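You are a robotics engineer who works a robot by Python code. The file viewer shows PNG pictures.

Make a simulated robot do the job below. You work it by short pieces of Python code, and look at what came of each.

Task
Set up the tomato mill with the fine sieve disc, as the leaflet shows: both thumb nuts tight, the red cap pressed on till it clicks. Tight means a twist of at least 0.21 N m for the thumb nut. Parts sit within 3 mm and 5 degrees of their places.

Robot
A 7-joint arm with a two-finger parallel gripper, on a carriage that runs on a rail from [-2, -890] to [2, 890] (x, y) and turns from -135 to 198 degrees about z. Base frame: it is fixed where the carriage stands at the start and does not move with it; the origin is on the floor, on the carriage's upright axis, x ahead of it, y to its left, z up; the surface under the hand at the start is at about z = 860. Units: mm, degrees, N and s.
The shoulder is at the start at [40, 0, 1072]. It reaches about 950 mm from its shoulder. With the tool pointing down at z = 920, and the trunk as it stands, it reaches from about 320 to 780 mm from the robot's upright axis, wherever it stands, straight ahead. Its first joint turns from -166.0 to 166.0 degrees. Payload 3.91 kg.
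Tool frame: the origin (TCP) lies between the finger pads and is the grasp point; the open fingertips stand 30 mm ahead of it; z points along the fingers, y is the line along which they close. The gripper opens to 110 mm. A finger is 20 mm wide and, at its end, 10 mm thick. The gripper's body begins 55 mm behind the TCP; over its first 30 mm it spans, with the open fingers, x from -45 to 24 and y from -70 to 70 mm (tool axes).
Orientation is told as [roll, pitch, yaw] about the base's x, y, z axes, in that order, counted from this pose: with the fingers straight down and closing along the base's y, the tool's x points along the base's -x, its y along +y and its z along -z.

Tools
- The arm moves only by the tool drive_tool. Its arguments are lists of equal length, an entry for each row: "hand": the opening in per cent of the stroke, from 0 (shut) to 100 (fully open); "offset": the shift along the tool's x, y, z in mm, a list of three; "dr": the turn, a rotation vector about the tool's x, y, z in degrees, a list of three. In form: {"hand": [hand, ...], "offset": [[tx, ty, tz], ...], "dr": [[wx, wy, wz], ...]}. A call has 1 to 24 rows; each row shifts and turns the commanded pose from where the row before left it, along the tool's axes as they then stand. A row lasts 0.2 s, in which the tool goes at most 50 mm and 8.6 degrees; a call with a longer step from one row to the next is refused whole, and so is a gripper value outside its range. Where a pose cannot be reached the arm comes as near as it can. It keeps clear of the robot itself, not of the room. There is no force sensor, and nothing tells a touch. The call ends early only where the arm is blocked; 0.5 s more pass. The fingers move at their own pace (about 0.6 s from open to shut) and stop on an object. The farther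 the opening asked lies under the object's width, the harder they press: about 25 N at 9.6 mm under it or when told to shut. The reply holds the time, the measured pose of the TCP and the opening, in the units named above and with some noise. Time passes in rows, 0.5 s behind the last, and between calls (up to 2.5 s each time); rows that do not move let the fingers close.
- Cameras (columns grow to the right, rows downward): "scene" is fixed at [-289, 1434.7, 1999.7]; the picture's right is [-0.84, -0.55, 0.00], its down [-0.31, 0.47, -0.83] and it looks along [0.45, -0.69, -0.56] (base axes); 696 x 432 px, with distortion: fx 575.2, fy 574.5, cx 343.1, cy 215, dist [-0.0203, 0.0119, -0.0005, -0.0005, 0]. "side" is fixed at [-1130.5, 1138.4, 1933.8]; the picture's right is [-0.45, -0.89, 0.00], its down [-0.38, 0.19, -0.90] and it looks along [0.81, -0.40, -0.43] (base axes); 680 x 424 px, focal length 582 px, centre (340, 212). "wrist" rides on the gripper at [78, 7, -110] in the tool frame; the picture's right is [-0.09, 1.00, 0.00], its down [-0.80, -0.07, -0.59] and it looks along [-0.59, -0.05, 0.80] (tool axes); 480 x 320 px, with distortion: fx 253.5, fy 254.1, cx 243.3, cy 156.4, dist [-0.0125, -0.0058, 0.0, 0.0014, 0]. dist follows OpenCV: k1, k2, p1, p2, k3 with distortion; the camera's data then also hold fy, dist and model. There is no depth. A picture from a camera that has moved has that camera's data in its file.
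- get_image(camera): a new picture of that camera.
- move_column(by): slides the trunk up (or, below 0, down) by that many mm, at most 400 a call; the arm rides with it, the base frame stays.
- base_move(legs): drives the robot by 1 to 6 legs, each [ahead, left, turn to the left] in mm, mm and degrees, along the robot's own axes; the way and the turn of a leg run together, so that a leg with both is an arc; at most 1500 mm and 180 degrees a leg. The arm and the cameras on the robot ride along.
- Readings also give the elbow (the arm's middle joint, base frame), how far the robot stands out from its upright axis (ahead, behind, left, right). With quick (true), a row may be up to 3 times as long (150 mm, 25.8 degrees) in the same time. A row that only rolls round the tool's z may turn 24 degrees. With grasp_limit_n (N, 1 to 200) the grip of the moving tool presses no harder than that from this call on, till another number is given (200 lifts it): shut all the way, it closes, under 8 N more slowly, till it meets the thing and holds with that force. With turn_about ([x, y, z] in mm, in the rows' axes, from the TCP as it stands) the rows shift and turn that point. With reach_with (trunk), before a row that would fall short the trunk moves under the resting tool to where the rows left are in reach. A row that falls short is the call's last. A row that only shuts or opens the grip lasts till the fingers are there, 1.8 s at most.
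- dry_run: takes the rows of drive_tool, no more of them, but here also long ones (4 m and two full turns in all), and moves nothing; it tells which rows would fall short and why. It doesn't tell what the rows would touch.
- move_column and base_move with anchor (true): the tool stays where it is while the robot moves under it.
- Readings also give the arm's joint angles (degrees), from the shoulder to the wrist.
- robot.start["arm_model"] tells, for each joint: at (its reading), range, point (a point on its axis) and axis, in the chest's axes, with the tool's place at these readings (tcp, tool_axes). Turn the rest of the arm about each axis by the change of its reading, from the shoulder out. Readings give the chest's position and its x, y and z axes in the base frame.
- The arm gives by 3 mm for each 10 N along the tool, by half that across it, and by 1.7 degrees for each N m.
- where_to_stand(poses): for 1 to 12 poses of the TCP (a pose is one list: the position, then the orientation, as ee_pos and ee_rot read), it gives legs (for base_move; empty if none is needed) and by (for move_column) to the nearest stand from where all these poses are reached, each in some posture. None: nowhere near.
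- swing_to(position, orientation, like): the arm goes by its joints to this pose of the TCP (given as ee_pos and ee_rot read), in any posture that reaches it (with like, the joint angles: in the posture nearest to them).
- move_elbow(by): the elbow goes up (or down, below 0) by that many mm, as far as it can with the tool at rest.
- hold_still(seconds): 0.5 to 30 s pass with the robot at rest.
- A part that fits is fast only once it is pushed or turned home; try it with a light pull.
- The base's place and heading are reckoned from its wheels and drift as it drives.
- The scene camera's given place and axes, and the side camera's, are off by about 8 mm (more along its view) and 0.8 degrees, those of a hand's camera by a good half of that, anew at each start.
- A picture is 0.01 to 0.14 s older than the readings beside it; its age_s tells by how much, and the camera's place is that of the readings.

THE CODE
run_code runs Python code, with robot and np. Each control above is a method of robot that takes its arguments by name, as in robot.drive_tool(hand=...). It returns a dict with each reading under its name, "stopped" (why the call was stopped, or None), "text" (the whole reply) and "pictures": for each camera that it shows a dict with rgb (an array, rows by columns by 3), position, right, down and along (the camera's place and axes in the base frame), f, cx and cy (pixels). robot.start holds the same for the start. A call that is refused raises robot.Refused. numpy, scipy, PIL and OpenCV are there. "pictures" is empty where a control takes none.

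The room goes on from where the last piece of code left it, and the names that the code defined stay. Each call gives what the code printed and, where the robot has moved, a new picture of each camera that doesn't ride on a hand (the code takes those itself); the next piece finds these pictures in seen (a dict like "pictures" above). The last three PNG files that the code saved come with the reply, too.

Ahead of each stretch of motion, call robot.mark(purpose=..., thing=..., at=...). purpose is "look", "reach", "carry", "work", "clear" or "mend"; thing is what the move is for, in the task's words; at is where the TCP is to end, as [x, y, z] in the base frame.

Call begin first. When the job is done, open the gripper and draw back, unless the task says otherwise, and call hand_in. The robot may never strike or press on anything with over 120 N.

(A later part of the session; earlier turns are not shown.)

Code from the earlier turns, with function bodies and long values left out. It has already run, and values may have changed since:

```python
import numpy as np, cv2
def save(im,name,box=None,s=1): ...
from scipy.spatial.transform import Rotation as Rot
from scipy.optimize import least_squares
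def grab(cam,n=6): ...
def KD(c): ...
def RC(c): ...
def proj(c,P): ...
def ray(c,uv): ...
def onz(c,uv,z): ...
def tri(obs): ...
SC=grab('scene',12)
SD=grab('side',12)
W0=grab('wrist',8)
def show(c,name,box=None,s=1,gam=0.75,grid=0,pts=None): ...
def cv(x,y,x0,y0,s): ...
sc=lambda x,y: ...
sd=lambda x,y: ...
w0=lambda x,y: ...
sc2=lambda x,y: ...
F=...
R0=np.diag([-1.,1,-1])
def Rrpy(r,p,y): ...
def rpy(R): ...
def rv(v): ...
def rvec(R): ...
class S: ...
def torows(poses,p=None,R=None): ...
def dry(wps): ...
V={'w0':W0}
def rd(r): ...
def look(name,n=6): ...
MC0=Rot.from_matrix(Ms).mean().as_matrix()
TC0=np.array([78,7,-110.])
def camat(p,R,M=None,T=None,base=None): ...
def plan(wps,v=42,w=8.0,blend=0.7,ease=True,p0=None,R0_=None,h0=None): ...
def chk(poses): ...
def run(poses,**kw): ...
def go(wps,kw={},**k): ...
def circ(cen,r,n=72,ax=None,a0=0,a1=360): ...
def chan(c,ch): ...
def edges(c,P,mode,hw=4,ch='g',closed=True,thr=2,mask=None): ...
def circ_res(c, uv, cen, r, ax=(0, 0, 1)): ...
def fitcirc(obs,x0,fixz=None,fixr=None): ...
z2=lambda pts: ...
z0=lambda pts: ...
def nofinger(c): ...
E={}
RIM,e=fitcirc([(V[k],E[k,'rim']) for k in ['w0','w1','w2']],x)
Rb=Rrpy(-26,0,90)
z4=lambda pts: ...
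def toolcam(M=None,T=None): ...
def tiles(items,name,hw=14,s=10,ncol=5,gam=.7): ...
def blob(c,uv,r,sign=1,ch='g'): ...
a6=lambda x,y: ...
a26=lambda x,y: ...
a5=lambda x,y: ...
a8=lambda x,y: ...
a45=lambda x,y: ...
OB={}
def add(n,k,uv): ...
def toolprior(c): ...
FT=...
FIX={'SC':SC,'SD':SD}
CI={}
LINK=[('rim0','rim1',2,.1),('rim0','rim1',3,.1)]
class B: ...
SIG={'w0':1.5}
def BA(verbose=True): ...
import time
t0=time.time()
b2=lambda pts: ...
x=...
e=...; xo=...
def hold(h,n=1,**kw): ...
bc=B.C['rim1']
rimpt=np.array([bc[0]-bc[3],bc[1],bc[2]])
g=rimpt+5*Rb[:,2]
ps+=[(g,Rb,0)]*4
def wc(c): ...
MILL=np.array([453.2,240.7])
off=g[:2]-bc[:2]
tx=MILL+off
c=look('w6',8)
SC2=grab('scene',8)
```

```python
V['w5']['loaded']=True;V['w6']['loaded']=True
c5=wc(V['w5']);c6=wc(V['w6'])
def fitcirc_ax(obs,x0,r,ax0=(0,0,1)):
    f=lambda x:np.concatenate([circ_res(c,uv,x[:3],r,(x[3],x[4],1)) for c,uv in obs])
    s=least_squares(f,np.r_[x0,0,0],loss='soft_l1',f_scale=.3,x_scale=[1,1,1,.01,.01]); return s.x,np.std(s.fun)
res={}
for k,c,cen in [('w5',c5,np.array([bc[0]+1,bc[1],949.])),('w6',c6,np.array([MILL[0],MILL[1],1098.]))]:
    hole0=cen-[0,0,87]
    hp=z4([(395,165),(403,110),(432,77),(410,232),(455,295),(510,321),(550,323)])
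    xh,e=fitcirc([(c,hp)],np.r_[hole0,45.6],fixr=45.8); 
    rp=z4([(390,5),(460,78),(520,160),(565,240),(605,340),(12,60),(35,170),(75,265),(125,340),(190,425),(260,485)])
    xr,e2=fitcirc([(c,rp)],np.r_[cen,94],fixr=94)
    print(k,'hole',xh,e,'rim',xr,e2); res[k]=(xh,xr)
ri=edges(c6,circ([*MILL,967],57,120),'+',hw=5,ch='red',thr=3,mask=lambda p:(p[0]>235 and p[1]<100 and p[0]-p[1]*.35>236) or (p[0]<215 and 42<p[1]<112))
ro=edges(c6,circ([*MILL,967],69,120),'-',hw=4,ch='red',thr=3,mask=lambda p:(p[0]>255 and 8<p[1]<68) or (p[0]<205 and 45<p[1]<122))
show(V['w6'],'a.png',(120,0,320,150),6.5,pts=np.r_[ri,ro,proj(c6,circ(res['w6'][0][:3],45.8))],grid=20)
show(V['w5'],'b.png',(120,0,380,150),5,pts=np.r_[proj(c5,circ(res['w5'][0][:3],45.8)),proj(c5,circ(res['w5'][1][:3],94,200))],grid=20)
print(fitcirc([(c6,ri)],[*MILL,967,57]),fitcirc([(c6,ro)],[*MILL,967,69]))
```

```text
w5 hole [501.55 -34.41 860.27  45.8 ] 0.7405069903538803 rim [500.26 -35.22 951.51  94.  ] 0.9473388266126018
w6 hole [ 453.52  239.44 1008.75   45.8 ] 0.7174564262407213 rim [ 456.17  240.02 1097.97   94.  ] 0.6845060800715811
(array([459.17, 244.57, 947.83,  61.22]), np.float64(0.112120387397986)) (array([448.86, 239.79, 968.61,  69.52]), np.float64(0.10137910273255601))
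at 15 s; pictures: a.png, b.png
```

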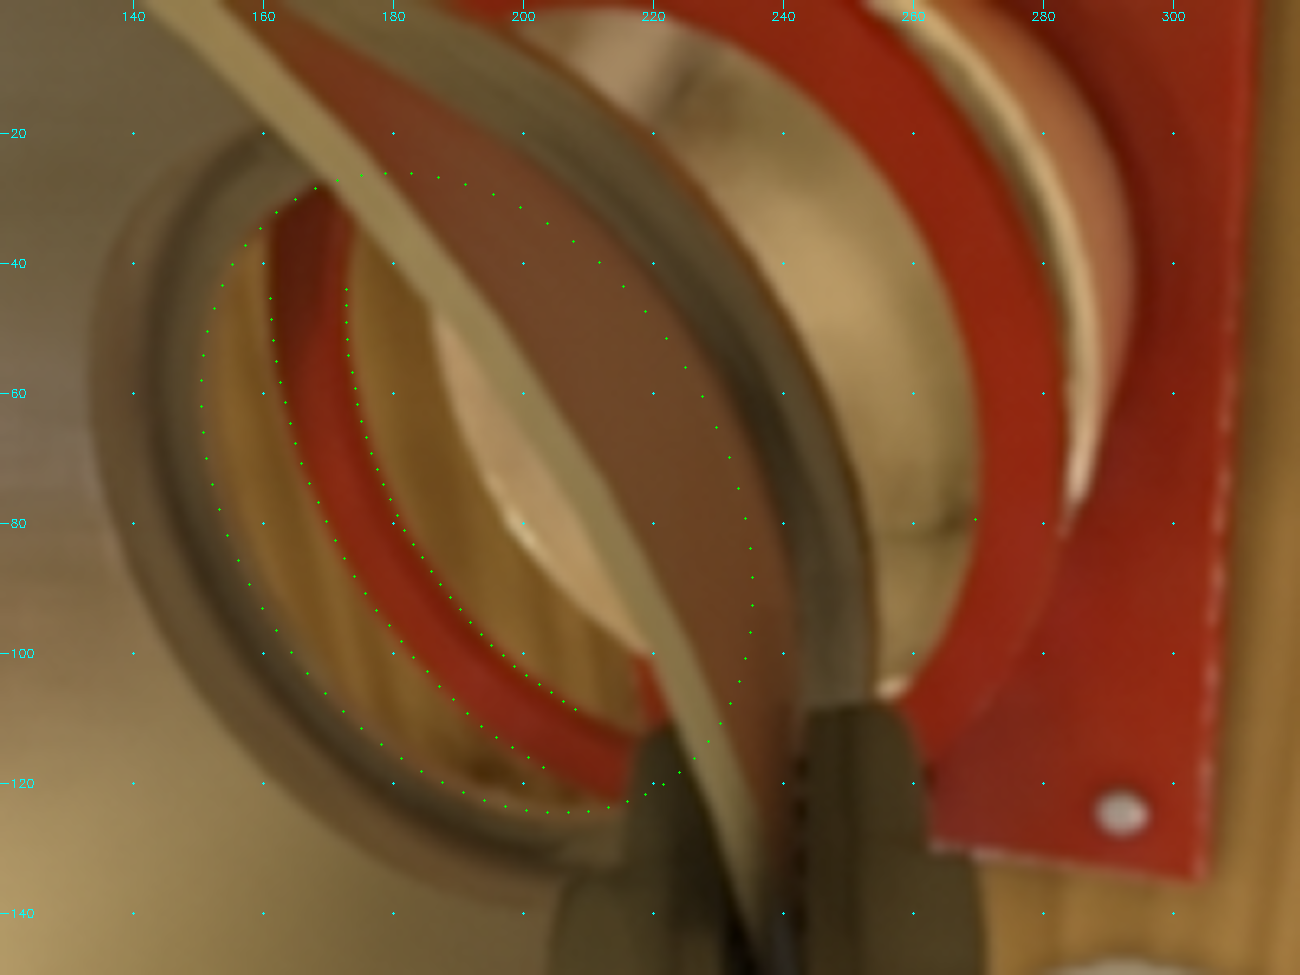

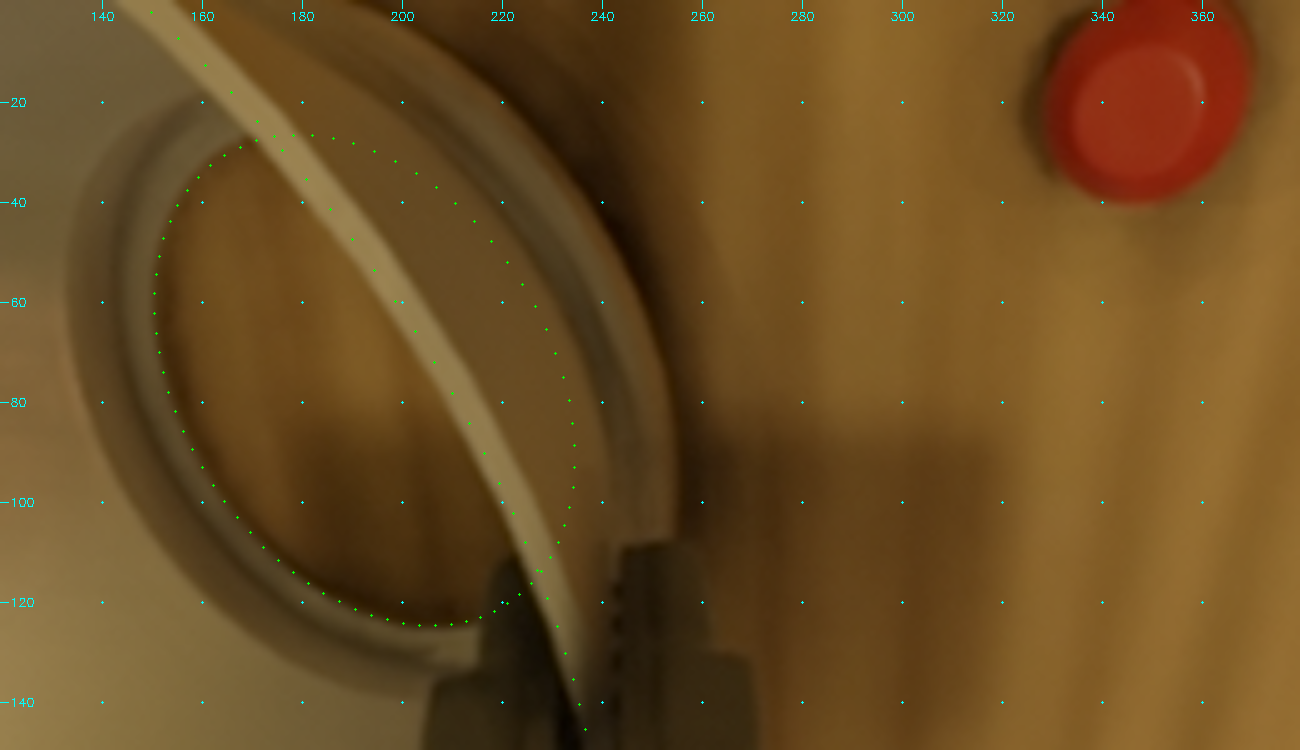

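```python
def ring_edges(c,cam,x,mask=None):
    cx,cy,zt,th,ri_,ro_=x; out=[]
    for r_,inner in((ri_,True),(ro_,False)):
        for z,top in((zt,True),(zt-th,False)):
            P=circ([cx,cy,z],r_,120); n=(P-[cx,cy,z])/r_; facing=np.sum(n*(cam['position']-P),1)/np.linalg.norm(cam['position']-P,axis=1)
            # outer wall visible where facing>0 -> bottom edge is silhouette; inner wall visible where facing<0
            sel=(facing>0) if inner==top else (facing<=0)
            ang=np.degrees(np.arctan2(n[:,1],n[:,0]))
            if not inner: sel&=abs(abs(ang)-90)>22
            uv=proj(cam,P); ok=uv[sel]
            if len(ok)==0: continue
            e=edges(cam,P,'+' if inner else '-',hw=3 if cam['f']<300 else 1.5,ch='red',thr=8,mask=lambda p:np.min(np.abs(ok-p).sum(1))<1e-6 and (mask is None or mask(p,inner)))
            if len(e): out.append((cam,e,inner,top))
    return out
x=np.array([453.2,240.7,968,8,57.5,70.])
m6=lambda p,inner:(p[0]>232 and p[1]<(102 if inner else 68) and p[0]-p[1]*.35>228) or (p[0]<212 and 42<p[1]<122)
for it in range(2):
    O=ring_edges(V['w6'],c6,x,m6)+ring_edges(V['w2'],B.cam['w2'],x,lambda p,i:i or p[1]>65)+ring_edges(V['w1'],B.cam['w1'],x,lambda p,i:i or p[1]>58)+ring_edges(W0,B.cam['w0'],x,lambda p,i:p[0]>418 and (i or p[1]>44))+ring_edges(SC,B.cam['SC'],x,lambda p,i:340<p[0]<368)+ring_edges(SD,B.cam['SD'],x,lambda p,i:350<p[0]<382)
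    f=lambda x:np.concatenate([circ_res(c,e,[x[0],x[1],x[2] if top else x[2]-x[3]],x[4] if inner else x[5]) for c,e,inner,top in O])
    s=least_squares(f,x,loss='soft_l1',f_scale=.3);x=s.x;print(x,np.std(s.fun))
for c,e,inner,top in O: print(c['position'].round(),inner,top,len(e),np.mean(circ_res(c,e,[x[0],x[1],x[2] if top else x[2]-x[3]],x[4] if inner else x[5])).round(2))
RING=x
print('scrFL',onz(c6,blob(V['w6'],cv(1121,813,120,0,6.5),3.6,1,'G'),865.5))
```

```text
[453.98 239.28 965.14   8.94  59.42  70.  ] 0.8331845130060596
[453.49 239.59 962.35   5.84  59.61  71.48] 0.7778102102877168
[ 306.  162. 1193.] True True 20 -0.34
[ 306.  162. 1193.] True False 30 -0.24
[ 306.  162. 1193.] False True 29 -0.12
[ 306.  162. 1193.] False False 14 -0.35
[ 375.  152. 1371.] True True 19 0.14
[ 375.  152. 1371.] True False 64 0.65
[ 375.  152. 1371.] False True 29 0.07
[ 374.  151. 1420.] True True 17 0.16
[ 374.  151. 1420.] True False 62 0.71
[ 374.  151. 1420.] False True 27 0.12
[ 375.  -95. 1420.] True True 21 -0.04
[ 375.  -95. 1420.] True False 27 -0.76
[ 375.  -95. 1420.] False True 21 -0.17
[ 375.  -95. 1420.] False False 3 0.91
[-283. 1427. 1994.] True True 29 0.06
[-283. 1427. 1994.] True False 31 0.06
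[-283. 1427. 1994.] False True 9 -1.55
[-283. 1427. 1994.] False False 16 -0.06
[-1132.  1142.  1923.] True True 41 -0.24
[-1132.  1142.  1923.] True False 49 -0.05
[-1132.  1142.  1923.] False True 14 0.05
[-1132.  1142.  1923.] False False 30 0.24
scrFL [397.11 356.74 865.5 ]
at 15 s; pictures: none, as the robot has not moved
```

```python
O2=[o for o in O if not(o[2] and not o[3] and o[0]['position'][2]>1300 and o[0]['f']<300) and not(o[0]['f']>570 and o[0]['f']<580 and not o[2] and o[3])]
f=lambda x:np.concatenate([circ_res(c,e,[x[0],x[1],x[2] if top else x[2]-x[3]],x[4] if inner else x[5]) for c,e,inner,top in O2])
s=least_squares(f,RING,loss='soft_l1',f_scale=.3);RING=s.x;print(RING,np.std(s.fun))
fl=np.array([cv(x,y,120,0,6.5) for x,y in [(450,5),(560,75),(660,160),(760,290),(830,430),(868,570),(879,680)]])
print('flange',fitcirc([(c6,fl)],[453,240,1018,65]))
for z in (1012,1016,1020,1024,1028):
    P=onz(c6,fl,z); print(z,np.hypot(P[:,0]-453.5,P[:,1]-239.4))
ne=np.array([cv(x,y,120,0,6.5) for x,y in [(90,380),(110,260),(180,165),(120,560),(220,730),(350,850),(500,905)]])
for z in (1016,1020,1024,1028,1032):
    P=onz(c6,ne,z); print('neck',z,np.hypot(P[:,0]-453.5,P[:,1]-239.4))
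show(SC2,'a.png',(320,205,390,250),16,pts=np.r_[proj(B.cam['SC'],circ([453.5,239.4,1007],56,40)),proj(B.cam['SC'],circ([453.5,239.4,1018],65,40))],gam=.6)
show(SD,'b.png',(380,215,435,245),20,pts=np.r_[proj(B.cam['SD'],circ([573.7,-13.5,860],56,40)),proj(B.cam['SD'],circ([573.7,-13.5,870],65,40))],gam=.6)
```

```text
[453.09 240.55 962.4    5.74  60.12  71.76] 0.31163182707886
flange (array([ 450.85,  239.25, 1030.17,   70.22]), np.float64(0.18230140760230168))
1012 [65.71 63.48 62.73 62.22 62.68 63.97 66.13]
1016 [66.81 65.16 64.8  64.51 64.9  65.82 67.48]
1020 [68.01 66.91 66.89 66.8  67.12 67.72 68.92]
1024 [69.31 68.71 69.01 69.1  69.35 69.66 70.43]
1028 [70.7  70.56 71.15 71.39 71.59 71.63 72.02]
neck 1016 [59.55 57.91 55.57 62.66 63.32 63.15 60.01]
neck 1020 [55.79 55.3  54.38 57.78 58.16 58.55 56.8 ]
neck 1024 [52.19 52.93 53.46 52.94 52.99 54.04 53.79]
neck 1028 [48.79 50.84 52.83 48.14 47.83 49.61 51.02]
neck 1032 [45.64 49.06 52.49 43.42 42.68 45.32 48.53]
at 15 s; pictures: a.png, b.png
```

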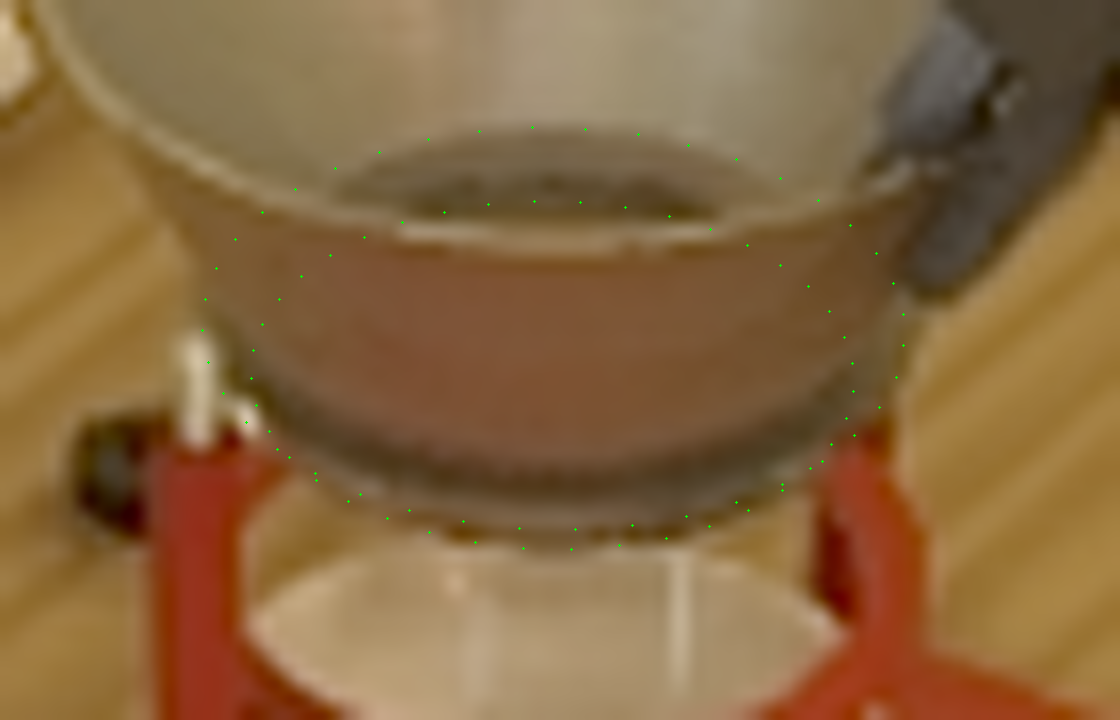

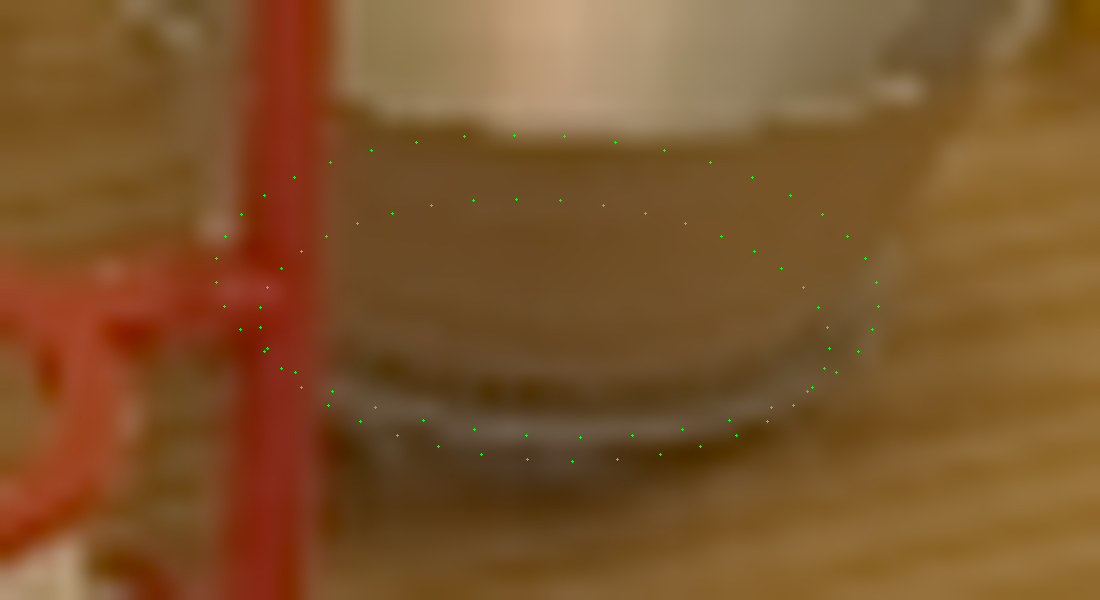

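```python
Rb2=Rrpy(-26.6,0,90)
t=np.array([tx[0]-1.0,tx[1]+0.8,1040.5])
robot.mark(purpose='carry',thing='mill bowl',at=t.tolist())
r=go([(t+[0,0,18],Rb2,0,18),(t,Rb2,0,5)],blend=.6)
c=look('w7',6); c['loaded']=True; show(c,'a.png',(60,0,380,190),4,grid=20)
SC3=grab('scene',8); show(SC3,'b.png',(310,170,420,290),8,pts=np.r_[proj(B.cam['SC'],circ([453.1,240.5,1043],94,40)),proj(B.cam['SC'],circ([453.1,240.5,965],66,40))])
```

```text
7 rows, max step [15.   0.2] every row is in reach
t 17.3 pos [359.4, 240.7, 1040.3] rot [-26.7, 0.1, 89.9] open 4.9 J [84.4, -48.1, 52.9, 143.5, 63.0, 60.6, -154.6] stop None
   cmd [ 360.4  241.5 1040.5] [-26.6   0.   90. ] err [-1.  -0.8 -0.2] [-0.1 -0.1 -0.1]
at 17 s; pictures: scene, side, a.png, b.png
```

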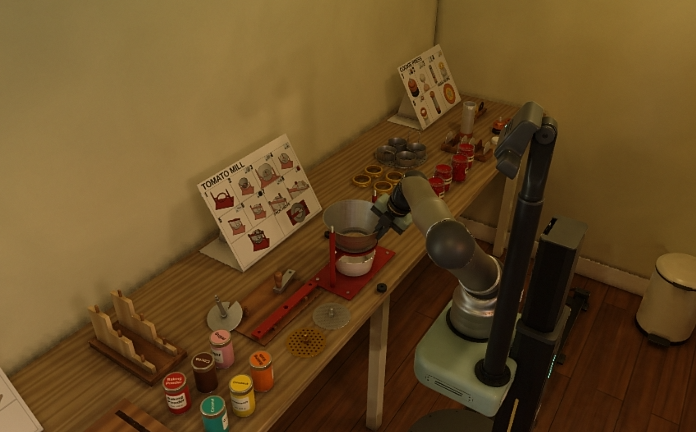

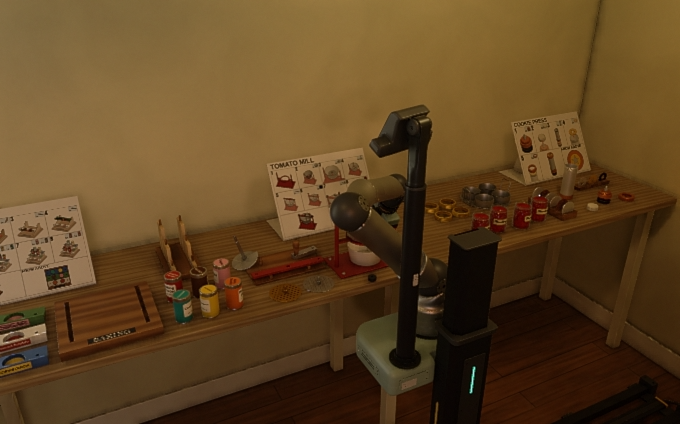

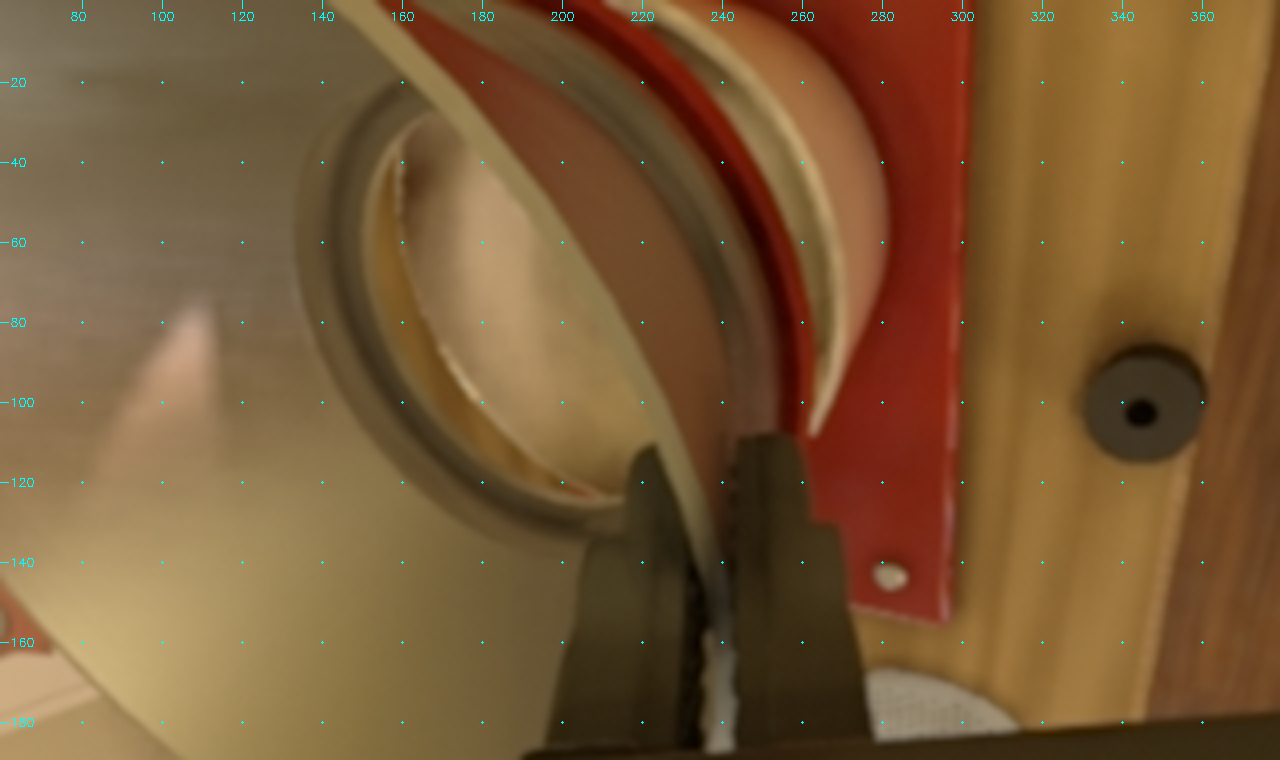

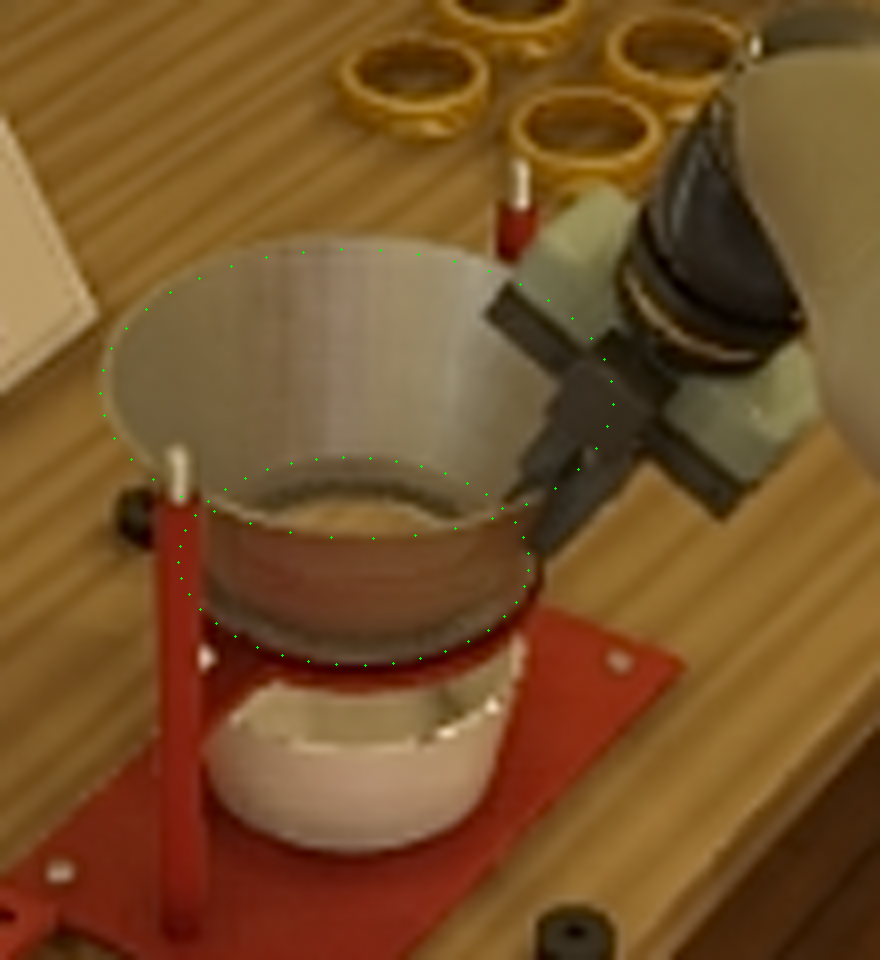

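```python
t2=t+[0,0,-2.2]
r=run([(t+[0,0,-1.2],Rb2,0),(t2,Rb2,0),(t2,Rb2,0)])
c=look('w8',4); c['loaded']=True
Rd=Rrpy(0,0,0)
robot.mark(purpose='clear',thing='mill bowl',at=(t2-55*Rb2[:,2]).tolist())
ps=[(t2,Rb2,22),(t2,Rb2,26)]+plan([(t2-55*Rb2[:,2],Rb2,26,22),([345,262,1130],Rrpy(-17,-4,72),30,35)],h0=26,blend=.5)
chk(ps); r=run(ps); print(r['elbow'])
c=look('w9',8); show(c,'a.png',s=2.6,grid=40)
SC4=grab('scene',8); show(SC4,'b.png',(310,170,420,290),8,pts=np.r_[proj(B.cam['SC'],circ([453.1,240.5,1043],94,40)),proj(B.cam['SC'],circ([453.1,240.5,965],66,40))])
```

```text
t 18.1 pos [359.8, 240.1, 1037.6] rot [-26.7, 0.0, 89.9] open 4.9 J [84.6, -47.7, 53.4, 143.7, 63.4, 60.0, -155.0] stop None
   cmd [ 360.4  241.5 1038.3] [-26.6   0.   90. ] err [-0.6 -1.4 -0.7] [-0.  -0.1 -0.1]
8 rows, max step [20.8  7.6] every row is in reach
t 20.5 pos [343.2, 261.2, 1129.4] rot [-17.1, -4.1, 71.9] open 32.9 J [88.2, -54.6, 45.2, 128.7, 48.8, 83.4, -126.1] stop None
   cmd [ 345.  262. 1130.] [-17.  -4.  72.] err [-1.8 -0.8 -0.6] [ 0.06 -0.13 -0.11]
[57.4, 542.7, 1264.4]
at 20 s; pictures: scene, side, a.png, b.png
```

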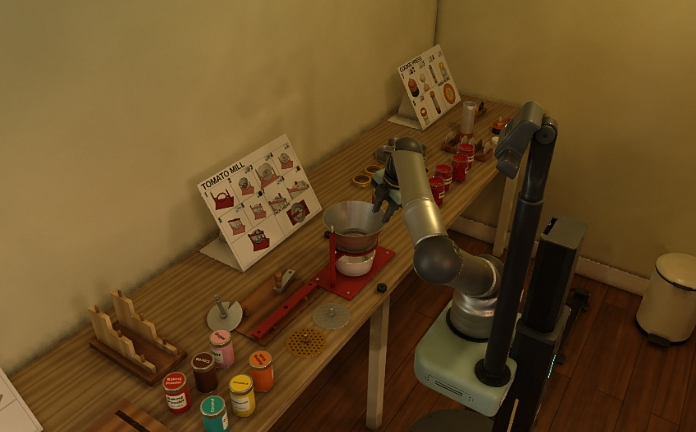

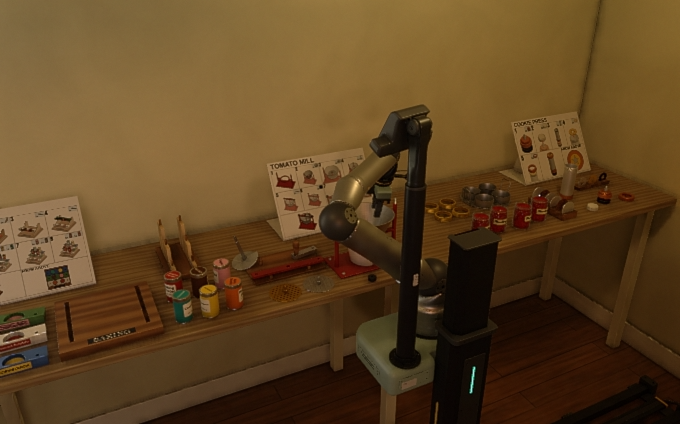

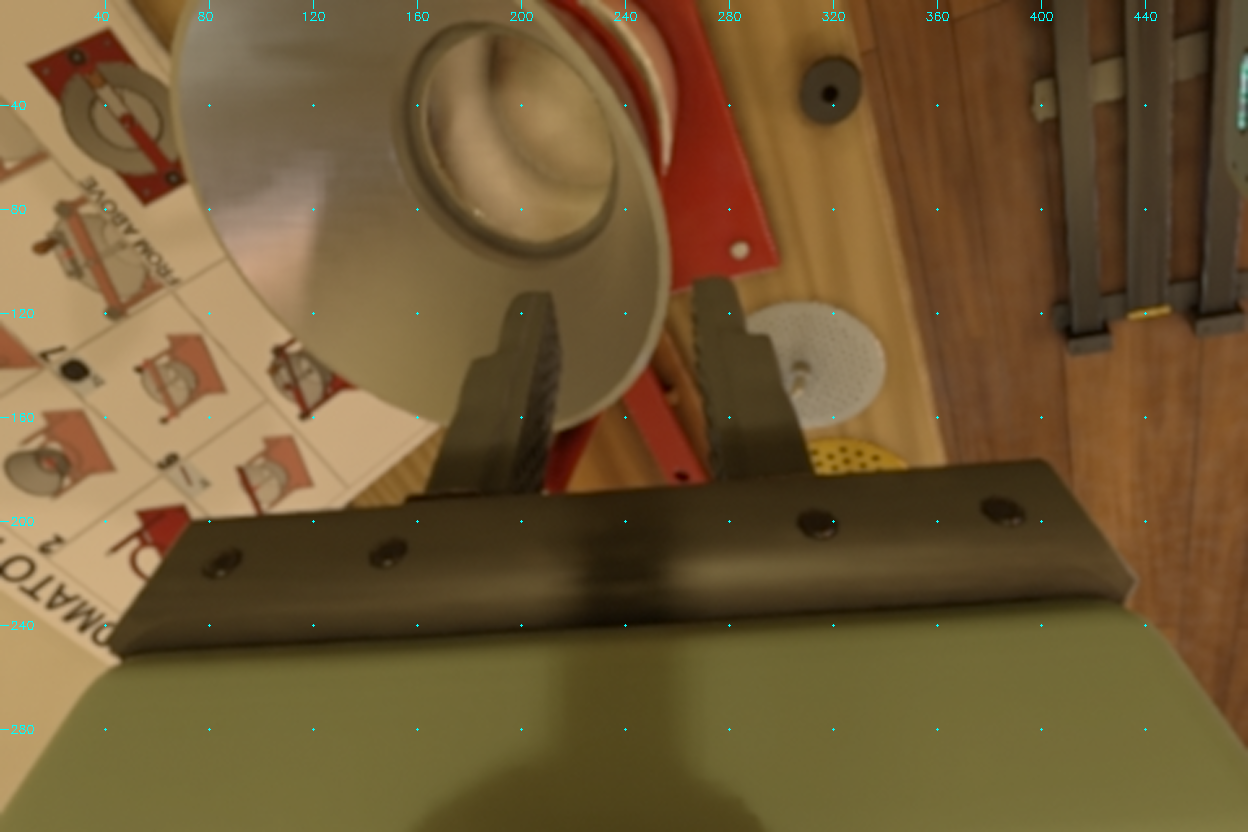

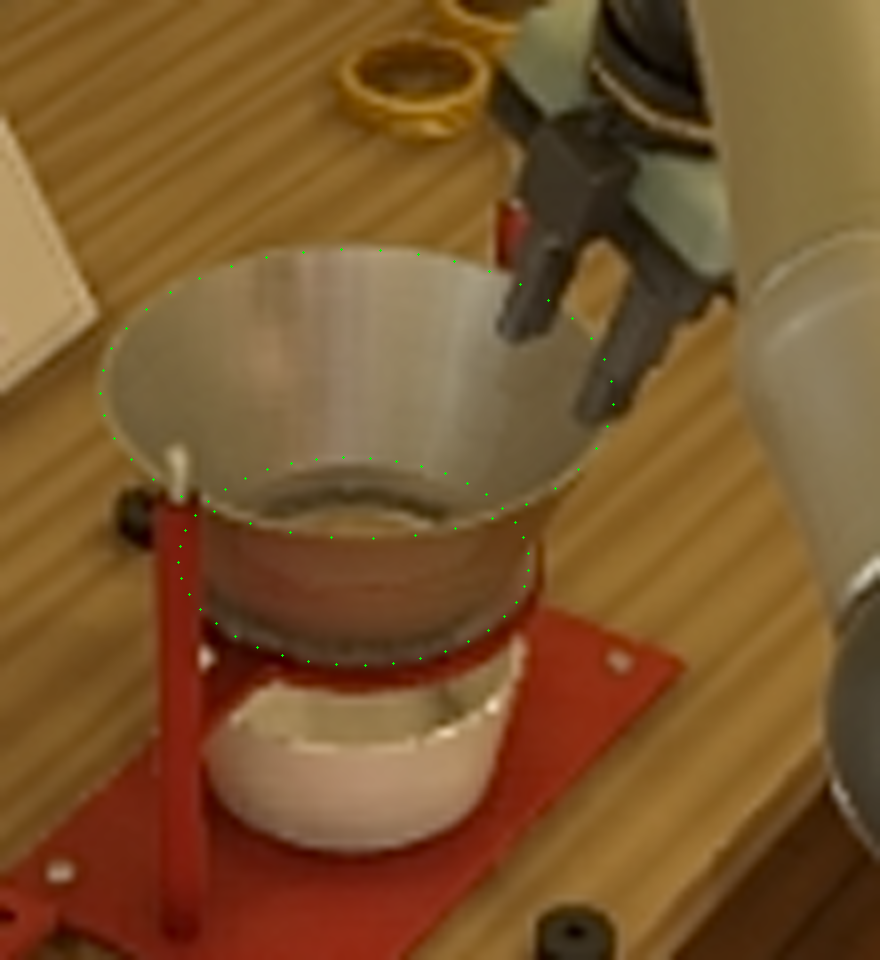

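```python
c9=wc(V['w9'])
e9=edges(c9,circ([453.1,240.5,1044],94,160),'ridge',hw=3.5,thr=.8,mask=lambda p:not(160<p[0]<218 and p[1]>108) and not (p[0]<110 and 20<p[1]<140))
eS=edges({**B.cam['SC'],'rgbf':SC4['rgbf']},circ([453.1,240.5,1044],94,60),'ridge',hw=1.5,thr=3,mask=lambda p:p[0]<372 and not(328<p[0]<337 and p[1]>220))
print(fitcirc_ax([(c9,e9),(B.cam['SC'],eS)],[453,240,1044],94))
eh=edges(c9,circ([453.1,240.5,956],45.8,90),'-',hw=3,thr=2)
print('hole',fitcirc([(c9,eh)],[453,240,956,45.8],fixz=956.5))
ed=edges(c9,circ([390,455,862],51,90),'-',hw=6,ch='blue',thr=4,mask=lambda p:p[0]>303 or(p[0]>293 and p[1]<125))
print('disc',fitcirc([(c9,ed)],[390,455,862,51],fixz=862))
print('pin top',tri([(B.cam['SC'],F['fineTop'][0][1]),(B.cam['SD'],F['fineTop'][1][1])]))
show(V['w9'],'a.png',(50,0,360,185),4.2,pts=np.r_[e9,eh,ed],grid=20)
show(V['w6'],'b.png',(260,135,345,190),12,grid=10)
for n in ['nutF','cap','rotTop','rotHub','crankKnob','brH_L','postR','postL','scrFR','scrFL']: print(n,tri([(B.cam['SC'],F[n][0][1]),(B.cam['SD'],F[n][1][1])]))
```

```text
(array([ 451.02,  239.4 , 1044.21,   -0.02,   -0.01]), np.float64(0.7769819399277931))
hole (array([449.41, 238.84, 956.5 ,  46.31]), np.float64(0.5098664043881355))
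disc (array([386.53, 454.32, 862.  ,  53.73]), np.float64(0.7294433469577136))
pin top (array([387.75, 456.76, 884.76]), [array([-0.,  0.]), array([ 0., -0.])])
nutF (array([326.41, 285.47, 873.55]), [array([-0.1,  0.3]), array([ 0.1, -0.2])])
cap (array([368.26, -81.97, 866.25]), [array([-0. ,  0.1]), array([ 0.1, -0.1])])
rotTop (array([602.28, 673.42, 989.57]), [array([-0. ,  0.1]), array([ 0.1, -0.1])])
rotHub (array([620.16, 640.98, 885.75]), [array([ 0.2, -0.6]), array([-0.3,  0.4])])
crankKnob (array([569.68, 461.7 , 930.34]), [array([-0.,  0.]), array([ 0., -0.])])
brH_L (array([497.23, 638.23, 887.41]), [array([-0. ,  0.1]), array([ 0.1, -0.1])])
postR (array([ 454.12,  124.21, 1058.72]), [array([-0.1,  0.6]), array([ 0.2, -0.5])])
postL (array([ 452.58,  357.3 , 1061.28]), [array([ 0. , -0.2]), array([-0.1,  0.1])])
scrFR (array([396.63, 127.11, 866.4 ]), [array([-0. ,  0.1]), array([ 0.1, -0.1])])
scrFL (array([397.57, 357.88, 866.82]), [array([-0.1,  0.3]), array([ 0.2, -0.3])])
at 20 s; pictures: a.png, b.png
```

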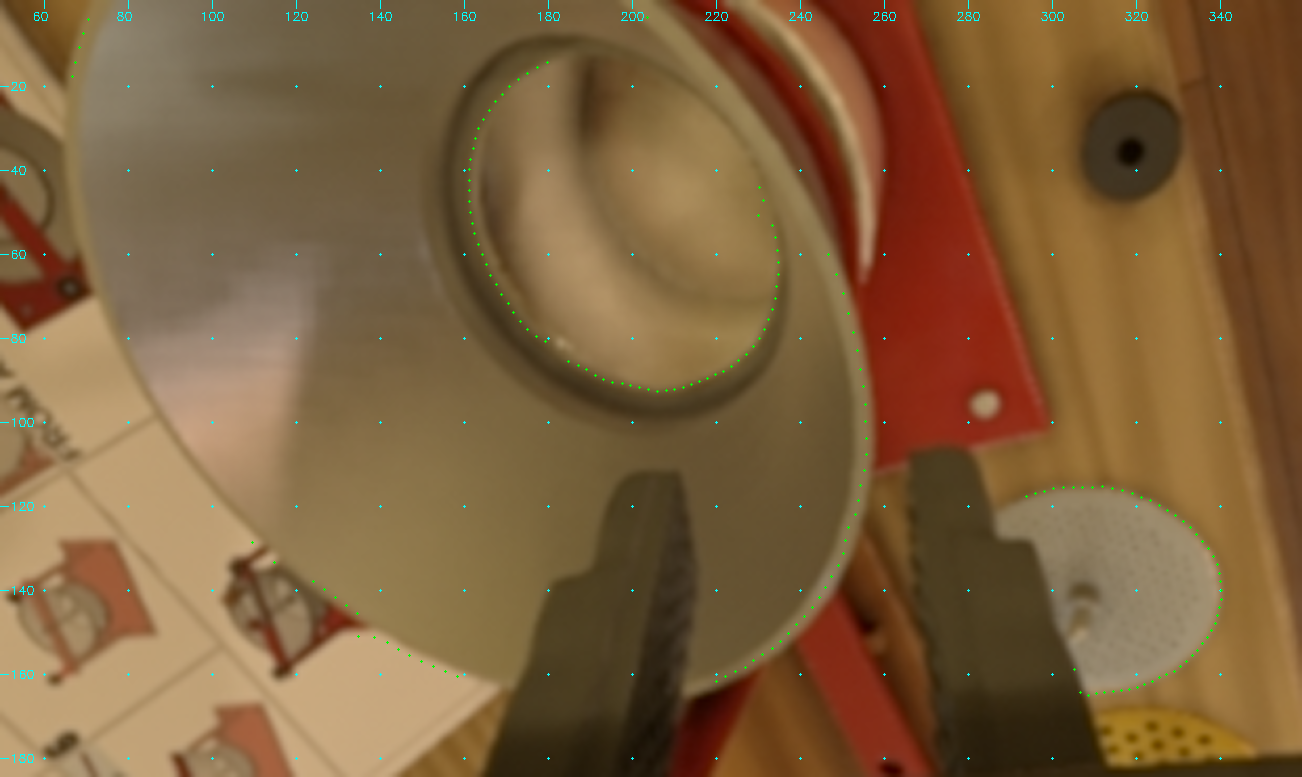

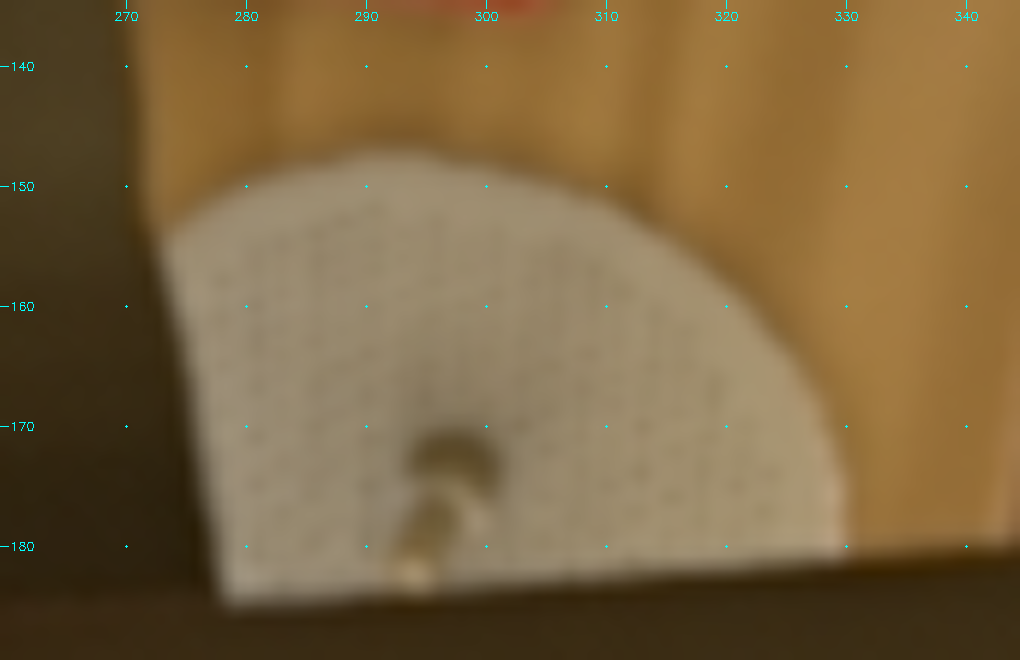

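```python
robot.mark(purpose='reach',thing='fine sieve disc',at=[388,456,897])
r=go([([362,400,1150],Rrpy(-5,-2,28),30,40),([386,460,1090],Rrpy(0,0,4),30,40),([388,457,945],Rd,30,38)],blend=.6); print(r['elbow'])
c=look('d0',8); show(c,'a.png',s=2.6,grid=40); show(c,'b.png',(170,10,320,160),7,grid=20)
```

```text
14 rows, max step [36.4  7.8] every row is in reach
t 23.7 pos [388.4, 456.3, 944.4] rot [-0.1, 0.3, 0.0] open 32.9 J [86.6, -67.1, 83.2, 122.1, 66.9, 83.7, -28.7] stop None
   cmd [388. 457. 945.] [0. 0. 0.] err [ 0.4 -0.7 -0.6] [-0.1  0.3  0. ]
[57.2, 599.9, 1175.2]
at 24 s; pictures: scene, side, a.png, b.png
```

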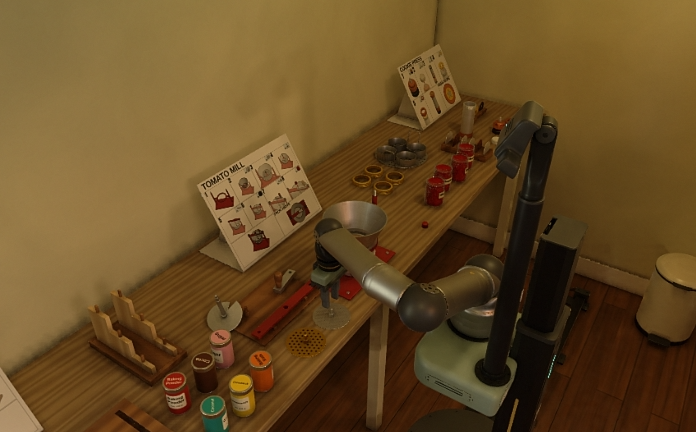

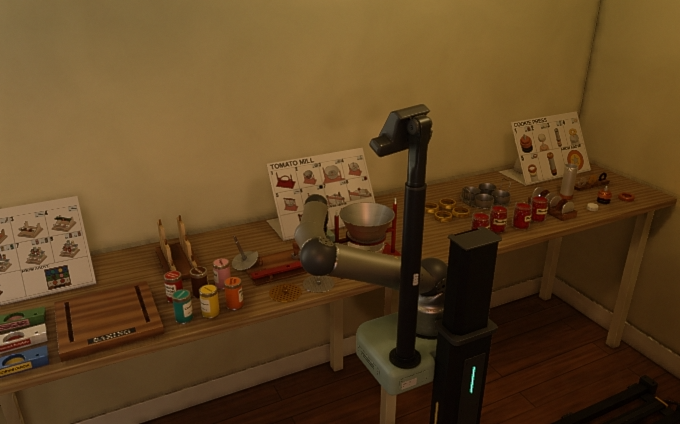

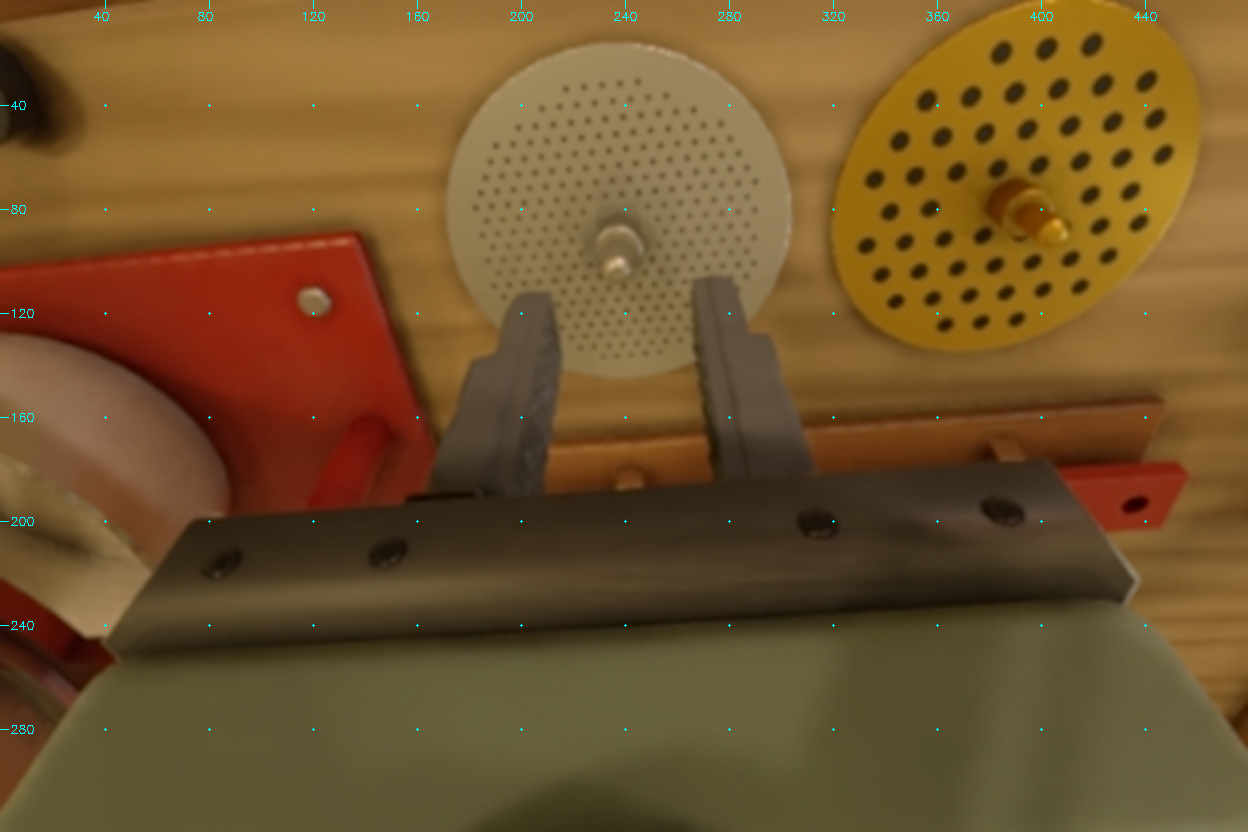

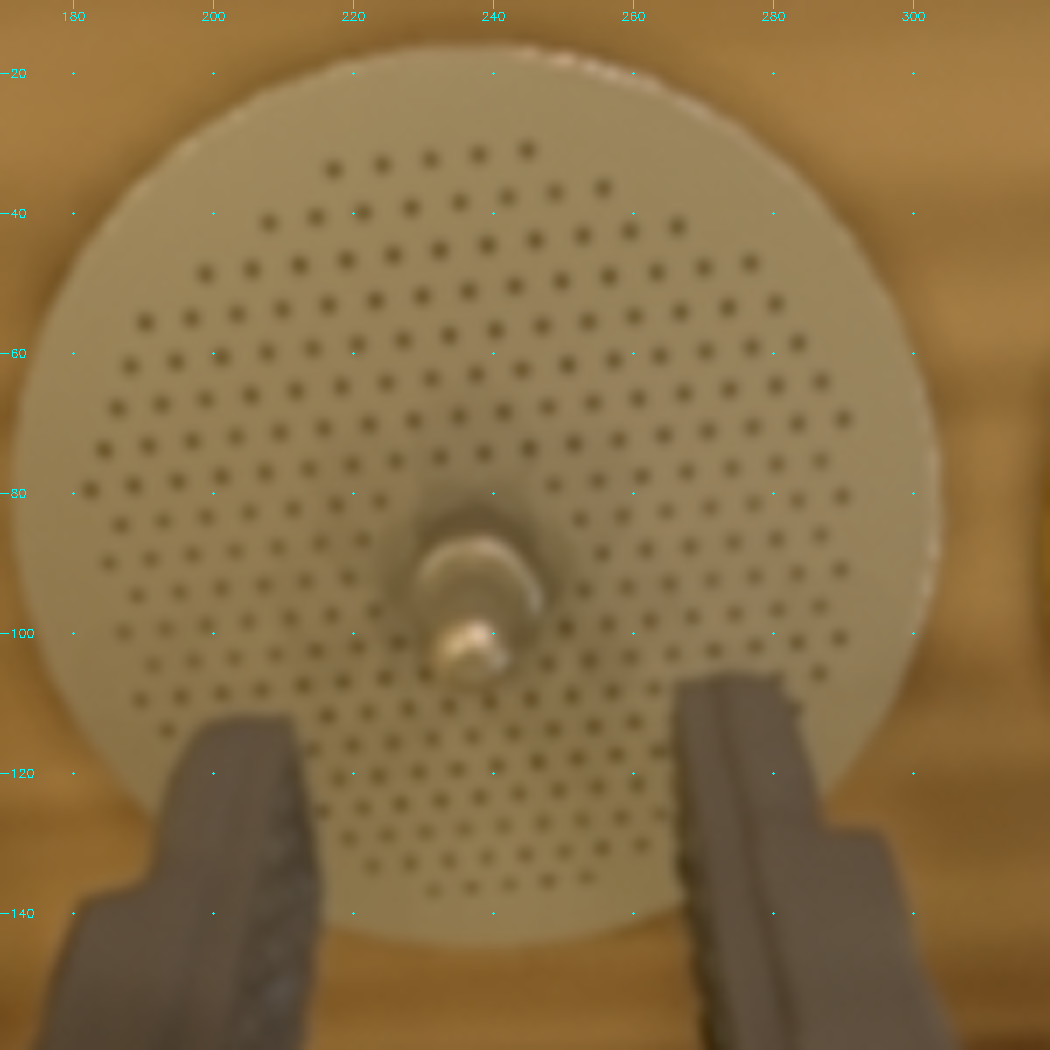

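```python
cd=wc(V['d0'])
for k in ['w6','w7','w9','d0']:
    c=wc(V[k]); uv=proj(c,[397.2,356.7,865.5])[0]; dist=np.linalg.norm(c['position']-[397.2,356.7,865.5]); add('scrFL',k,blob(V[k],uv,5*253/dist,1,'G'))
add('scrFL','SC',F['scrFL'][0][1]);add('scrFL','SD',F['scrFL'][1][1])
for k,uv,r_ in [('w6',a26(911,218),3),('w7',cv(1141,412,60,0,4),3.6),('w9',a26(830,93),3)]: add('nutF',k,blob(V[k],uv,r_,-1,'R'))
add('nutF','SC',F['nutF'][0][1]);add('nutF','SD',F['nutF'][1][1])
add('brL','d0',blob(V['d0'],a26(1135,505),4,-1,'R'));add('brL','w9',blob(V['w9'],a26(683,476),2.3,-1,'R'));add('brL','SC',F['brH_L'][0][1]);add('brL','SD',F['brH_L'][1][1])
add('pA','w9',a26(108,28));add('pC','w9',a26(27,65));add('pD','w9',a26(146,206))
add('pA','w5',a26(187,418));add('pC','w5',a26(116,445));add('leafBR','w5',a26(121,332))
add('leafBL','w9',a26(441,424))
for k,uv in [('w6',cv(1211,882,120,0,6.5)),('w7',cv(950,625,60,0,4)),('w9',cv(1049,431,50,0,4.2)),('d0',a26(358,231))]: add('plFL',k,uv)
ed0=edges(cd,circ([388,456,862],52,120),'-',hw=6,ch='blue',thr=3,mask=lambda p:not(p[1]>115 and (188<p[0]<219 or 264<p[0]<291)))
print(fitcirc([(cd,ed0)],[388,456,862,52],fixz=862))
c6=wc(V['w6']); ed6=edges(c6,circ([388,456,862],52,120),'-',hw=4,ch='blue',thr=4,mask=lambda p:p[0]>276 and p[1]<178)
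CI['disc']=dict(x0=np.array([388,456,862,52.]),obs={'d0':ed0,'w9':ed,'w6':ed6})
CI['rim2']=dict(x0=np.array([452,240,1044,94.]),obs={'w9':e9})
LINK.append(('rim0','rim2',3,.1))
for k in ['w5','w6','w7']: SIG[k]=.8
FT+=[(-1,33,1,cv(292,716,170,10,7)),(1,33,1,cv(673,683,170,10,7))]
tiles([(n+' '+k,V[k],uv) for n in OB for k,uv in OB[n].items() if k in('w5','w6','w7','w9','d0')],'a.png',hw=9,s=9,ncol=8)
BA()
```

```text
(array([386.95, 454.91, 862.  ,  52.94]), np.float64(0.17763322026202366))
mount [-0.04 -0.07 -0.42 -0.06  1.52 -1.43  8.92  0.04] sd [0.1  0.11 0.1  0.48 0.34 0.79 0.18 0.48]
ft [ 0.2 -0.6 -0.3  0.1  0.1 -0.8 -0.1  0.7  0.  -0.2 -0.   0.6  0.5 -0.3  0.7  0.8  0.3  0.2 -0.5  0.1]
SC rms 0.88 [('studR', [-1.1, 0.0]), ('brL', [-3.3, 1.9])]
SD rms 0.54 [('brL', [-1.8, 1.0])]
d0 rms 0.27 []
w0 rms 0.39 [('leafBR', [0.9, -0.1])]
w1 rms 0.24 []
w2 rms 0.25 []
w3 rms 0.16 []
w4 rms 0.66 [('pC', [0.1, -1.8])]
w5 rms 9.06 [('leafBR', [18.9, -7.2]), ('pA', [1.1, -0.1]), ('pC', [-8.9, 1.3])]
w6 rms 0.23 []
w7 rms 0.05 []
w9 rms 9.03 [('brL', [15.7, 32.5]), ('plFL', [1.0, -0.5])]
rim0 w0 65 rms 0.13
rim0 w1 60 rms 0.08
rim0 w2 58 rms 0.10
rim1 w4 50 rms 0.20
disc d0 96 rms 0.19
disc w9 52 rms 0.73
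disc w6 43 rms 0.19
rim2 w9 57 rms 0.94
d0 [-0.08  0.13  0.37 -0.02  0.02 -0.06]
w0 [ 1.37  1.83 -0.64 -0.07  0.06 -0.04]
w1 [ 0.06 -0.07 -0.03  0.13 -0.09  0.05]
w2 [-0.08  0.79  1.13  0.12 -0.01  0.03]
w3 [-0.82 -0.56 -1.24 -0.06  0.4  -0.05]
w4 [ 0.3  -0.24  0.49 -0.   -0.21 -0.08]
w5 [-4.04  0.07 -9.56 -0.01  0.37  0.04]
w6 [ 0.54  0.07  0.29  0.05 -0.04 -0.03]
w7 [ 0.46 -0.04  0.08  0.   -0.02 -0.01]
w9 [ 0.47 -0.13  0.6  -0.17 -0.13  0.01]
SC [ 0.1  -0.14  0.21 -0.11  0.08  0.09]
SD [-5.88  1.36 -0.14  0.05  0.39 -0.01]
scrBR [508.27 125.8  864.58] [0.92 0.77 1.88]
scrBL [508.42 356.51 864.79] [0.87 0.94 1.47]
leafBR [717.76  30.64 864.38] [1.6  0.94 1.97]
leafBL [721.59 451.7  859.78] [1.38 1.28 1.52]
pA [728.91  92.94 879.17] [1.45 0.83 1.7 ]
pB [729.37 187.72 878.58] [1.54 1.07 1.88]
pC [759.43  92.33 919.05] [2.04 0.84 1.99]
pD [756.86 188.57 921.94] [1.53 0.93 1.65]
plBR [528.17 105.81 860.48] [1.01 0.8  2.45]
studR [ 453.84  125.35 1078.89] [0.64 0.55 1.3 ]
studL [ 453.02  355.15 1079.78] [0.73 0.97 1.41]
crH [585.28 389.09 878.68] [1.1  1.04 1.59]
brR [498.58 406.04 883.65] [0.94 0.98 1.5 ]
brC [498.52 521.86 883.06] [1.06 1.21 1.52]
scrFL [397.31 355.91 867.25] [0.58 0.57 1.1 ]
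nutF [326.27 285.52 873.14] [0.57 0.71 1.55]
brL [508.49 642.55 875.48] [4.63 4.08 4.21]
plFL [378.11 375.12 861.77] [0.58 0.58 1.12]
rim0 [574.41 -13.28 948.83  93.84] [0.86 0.77 1.23 0.29]
rim1 [500.23 -34.39 948.83  93.84] [0.85 0.74 1.23 0.32]
disc [387.93 454.76 859.93  53.33] [0.6  0.6  1.11 0.24]
rim2 [ 451.59  239.45 1045.09   93.85] [0.84 0.56 1.18 0.31]
at 24 s; pictures: a.png
```

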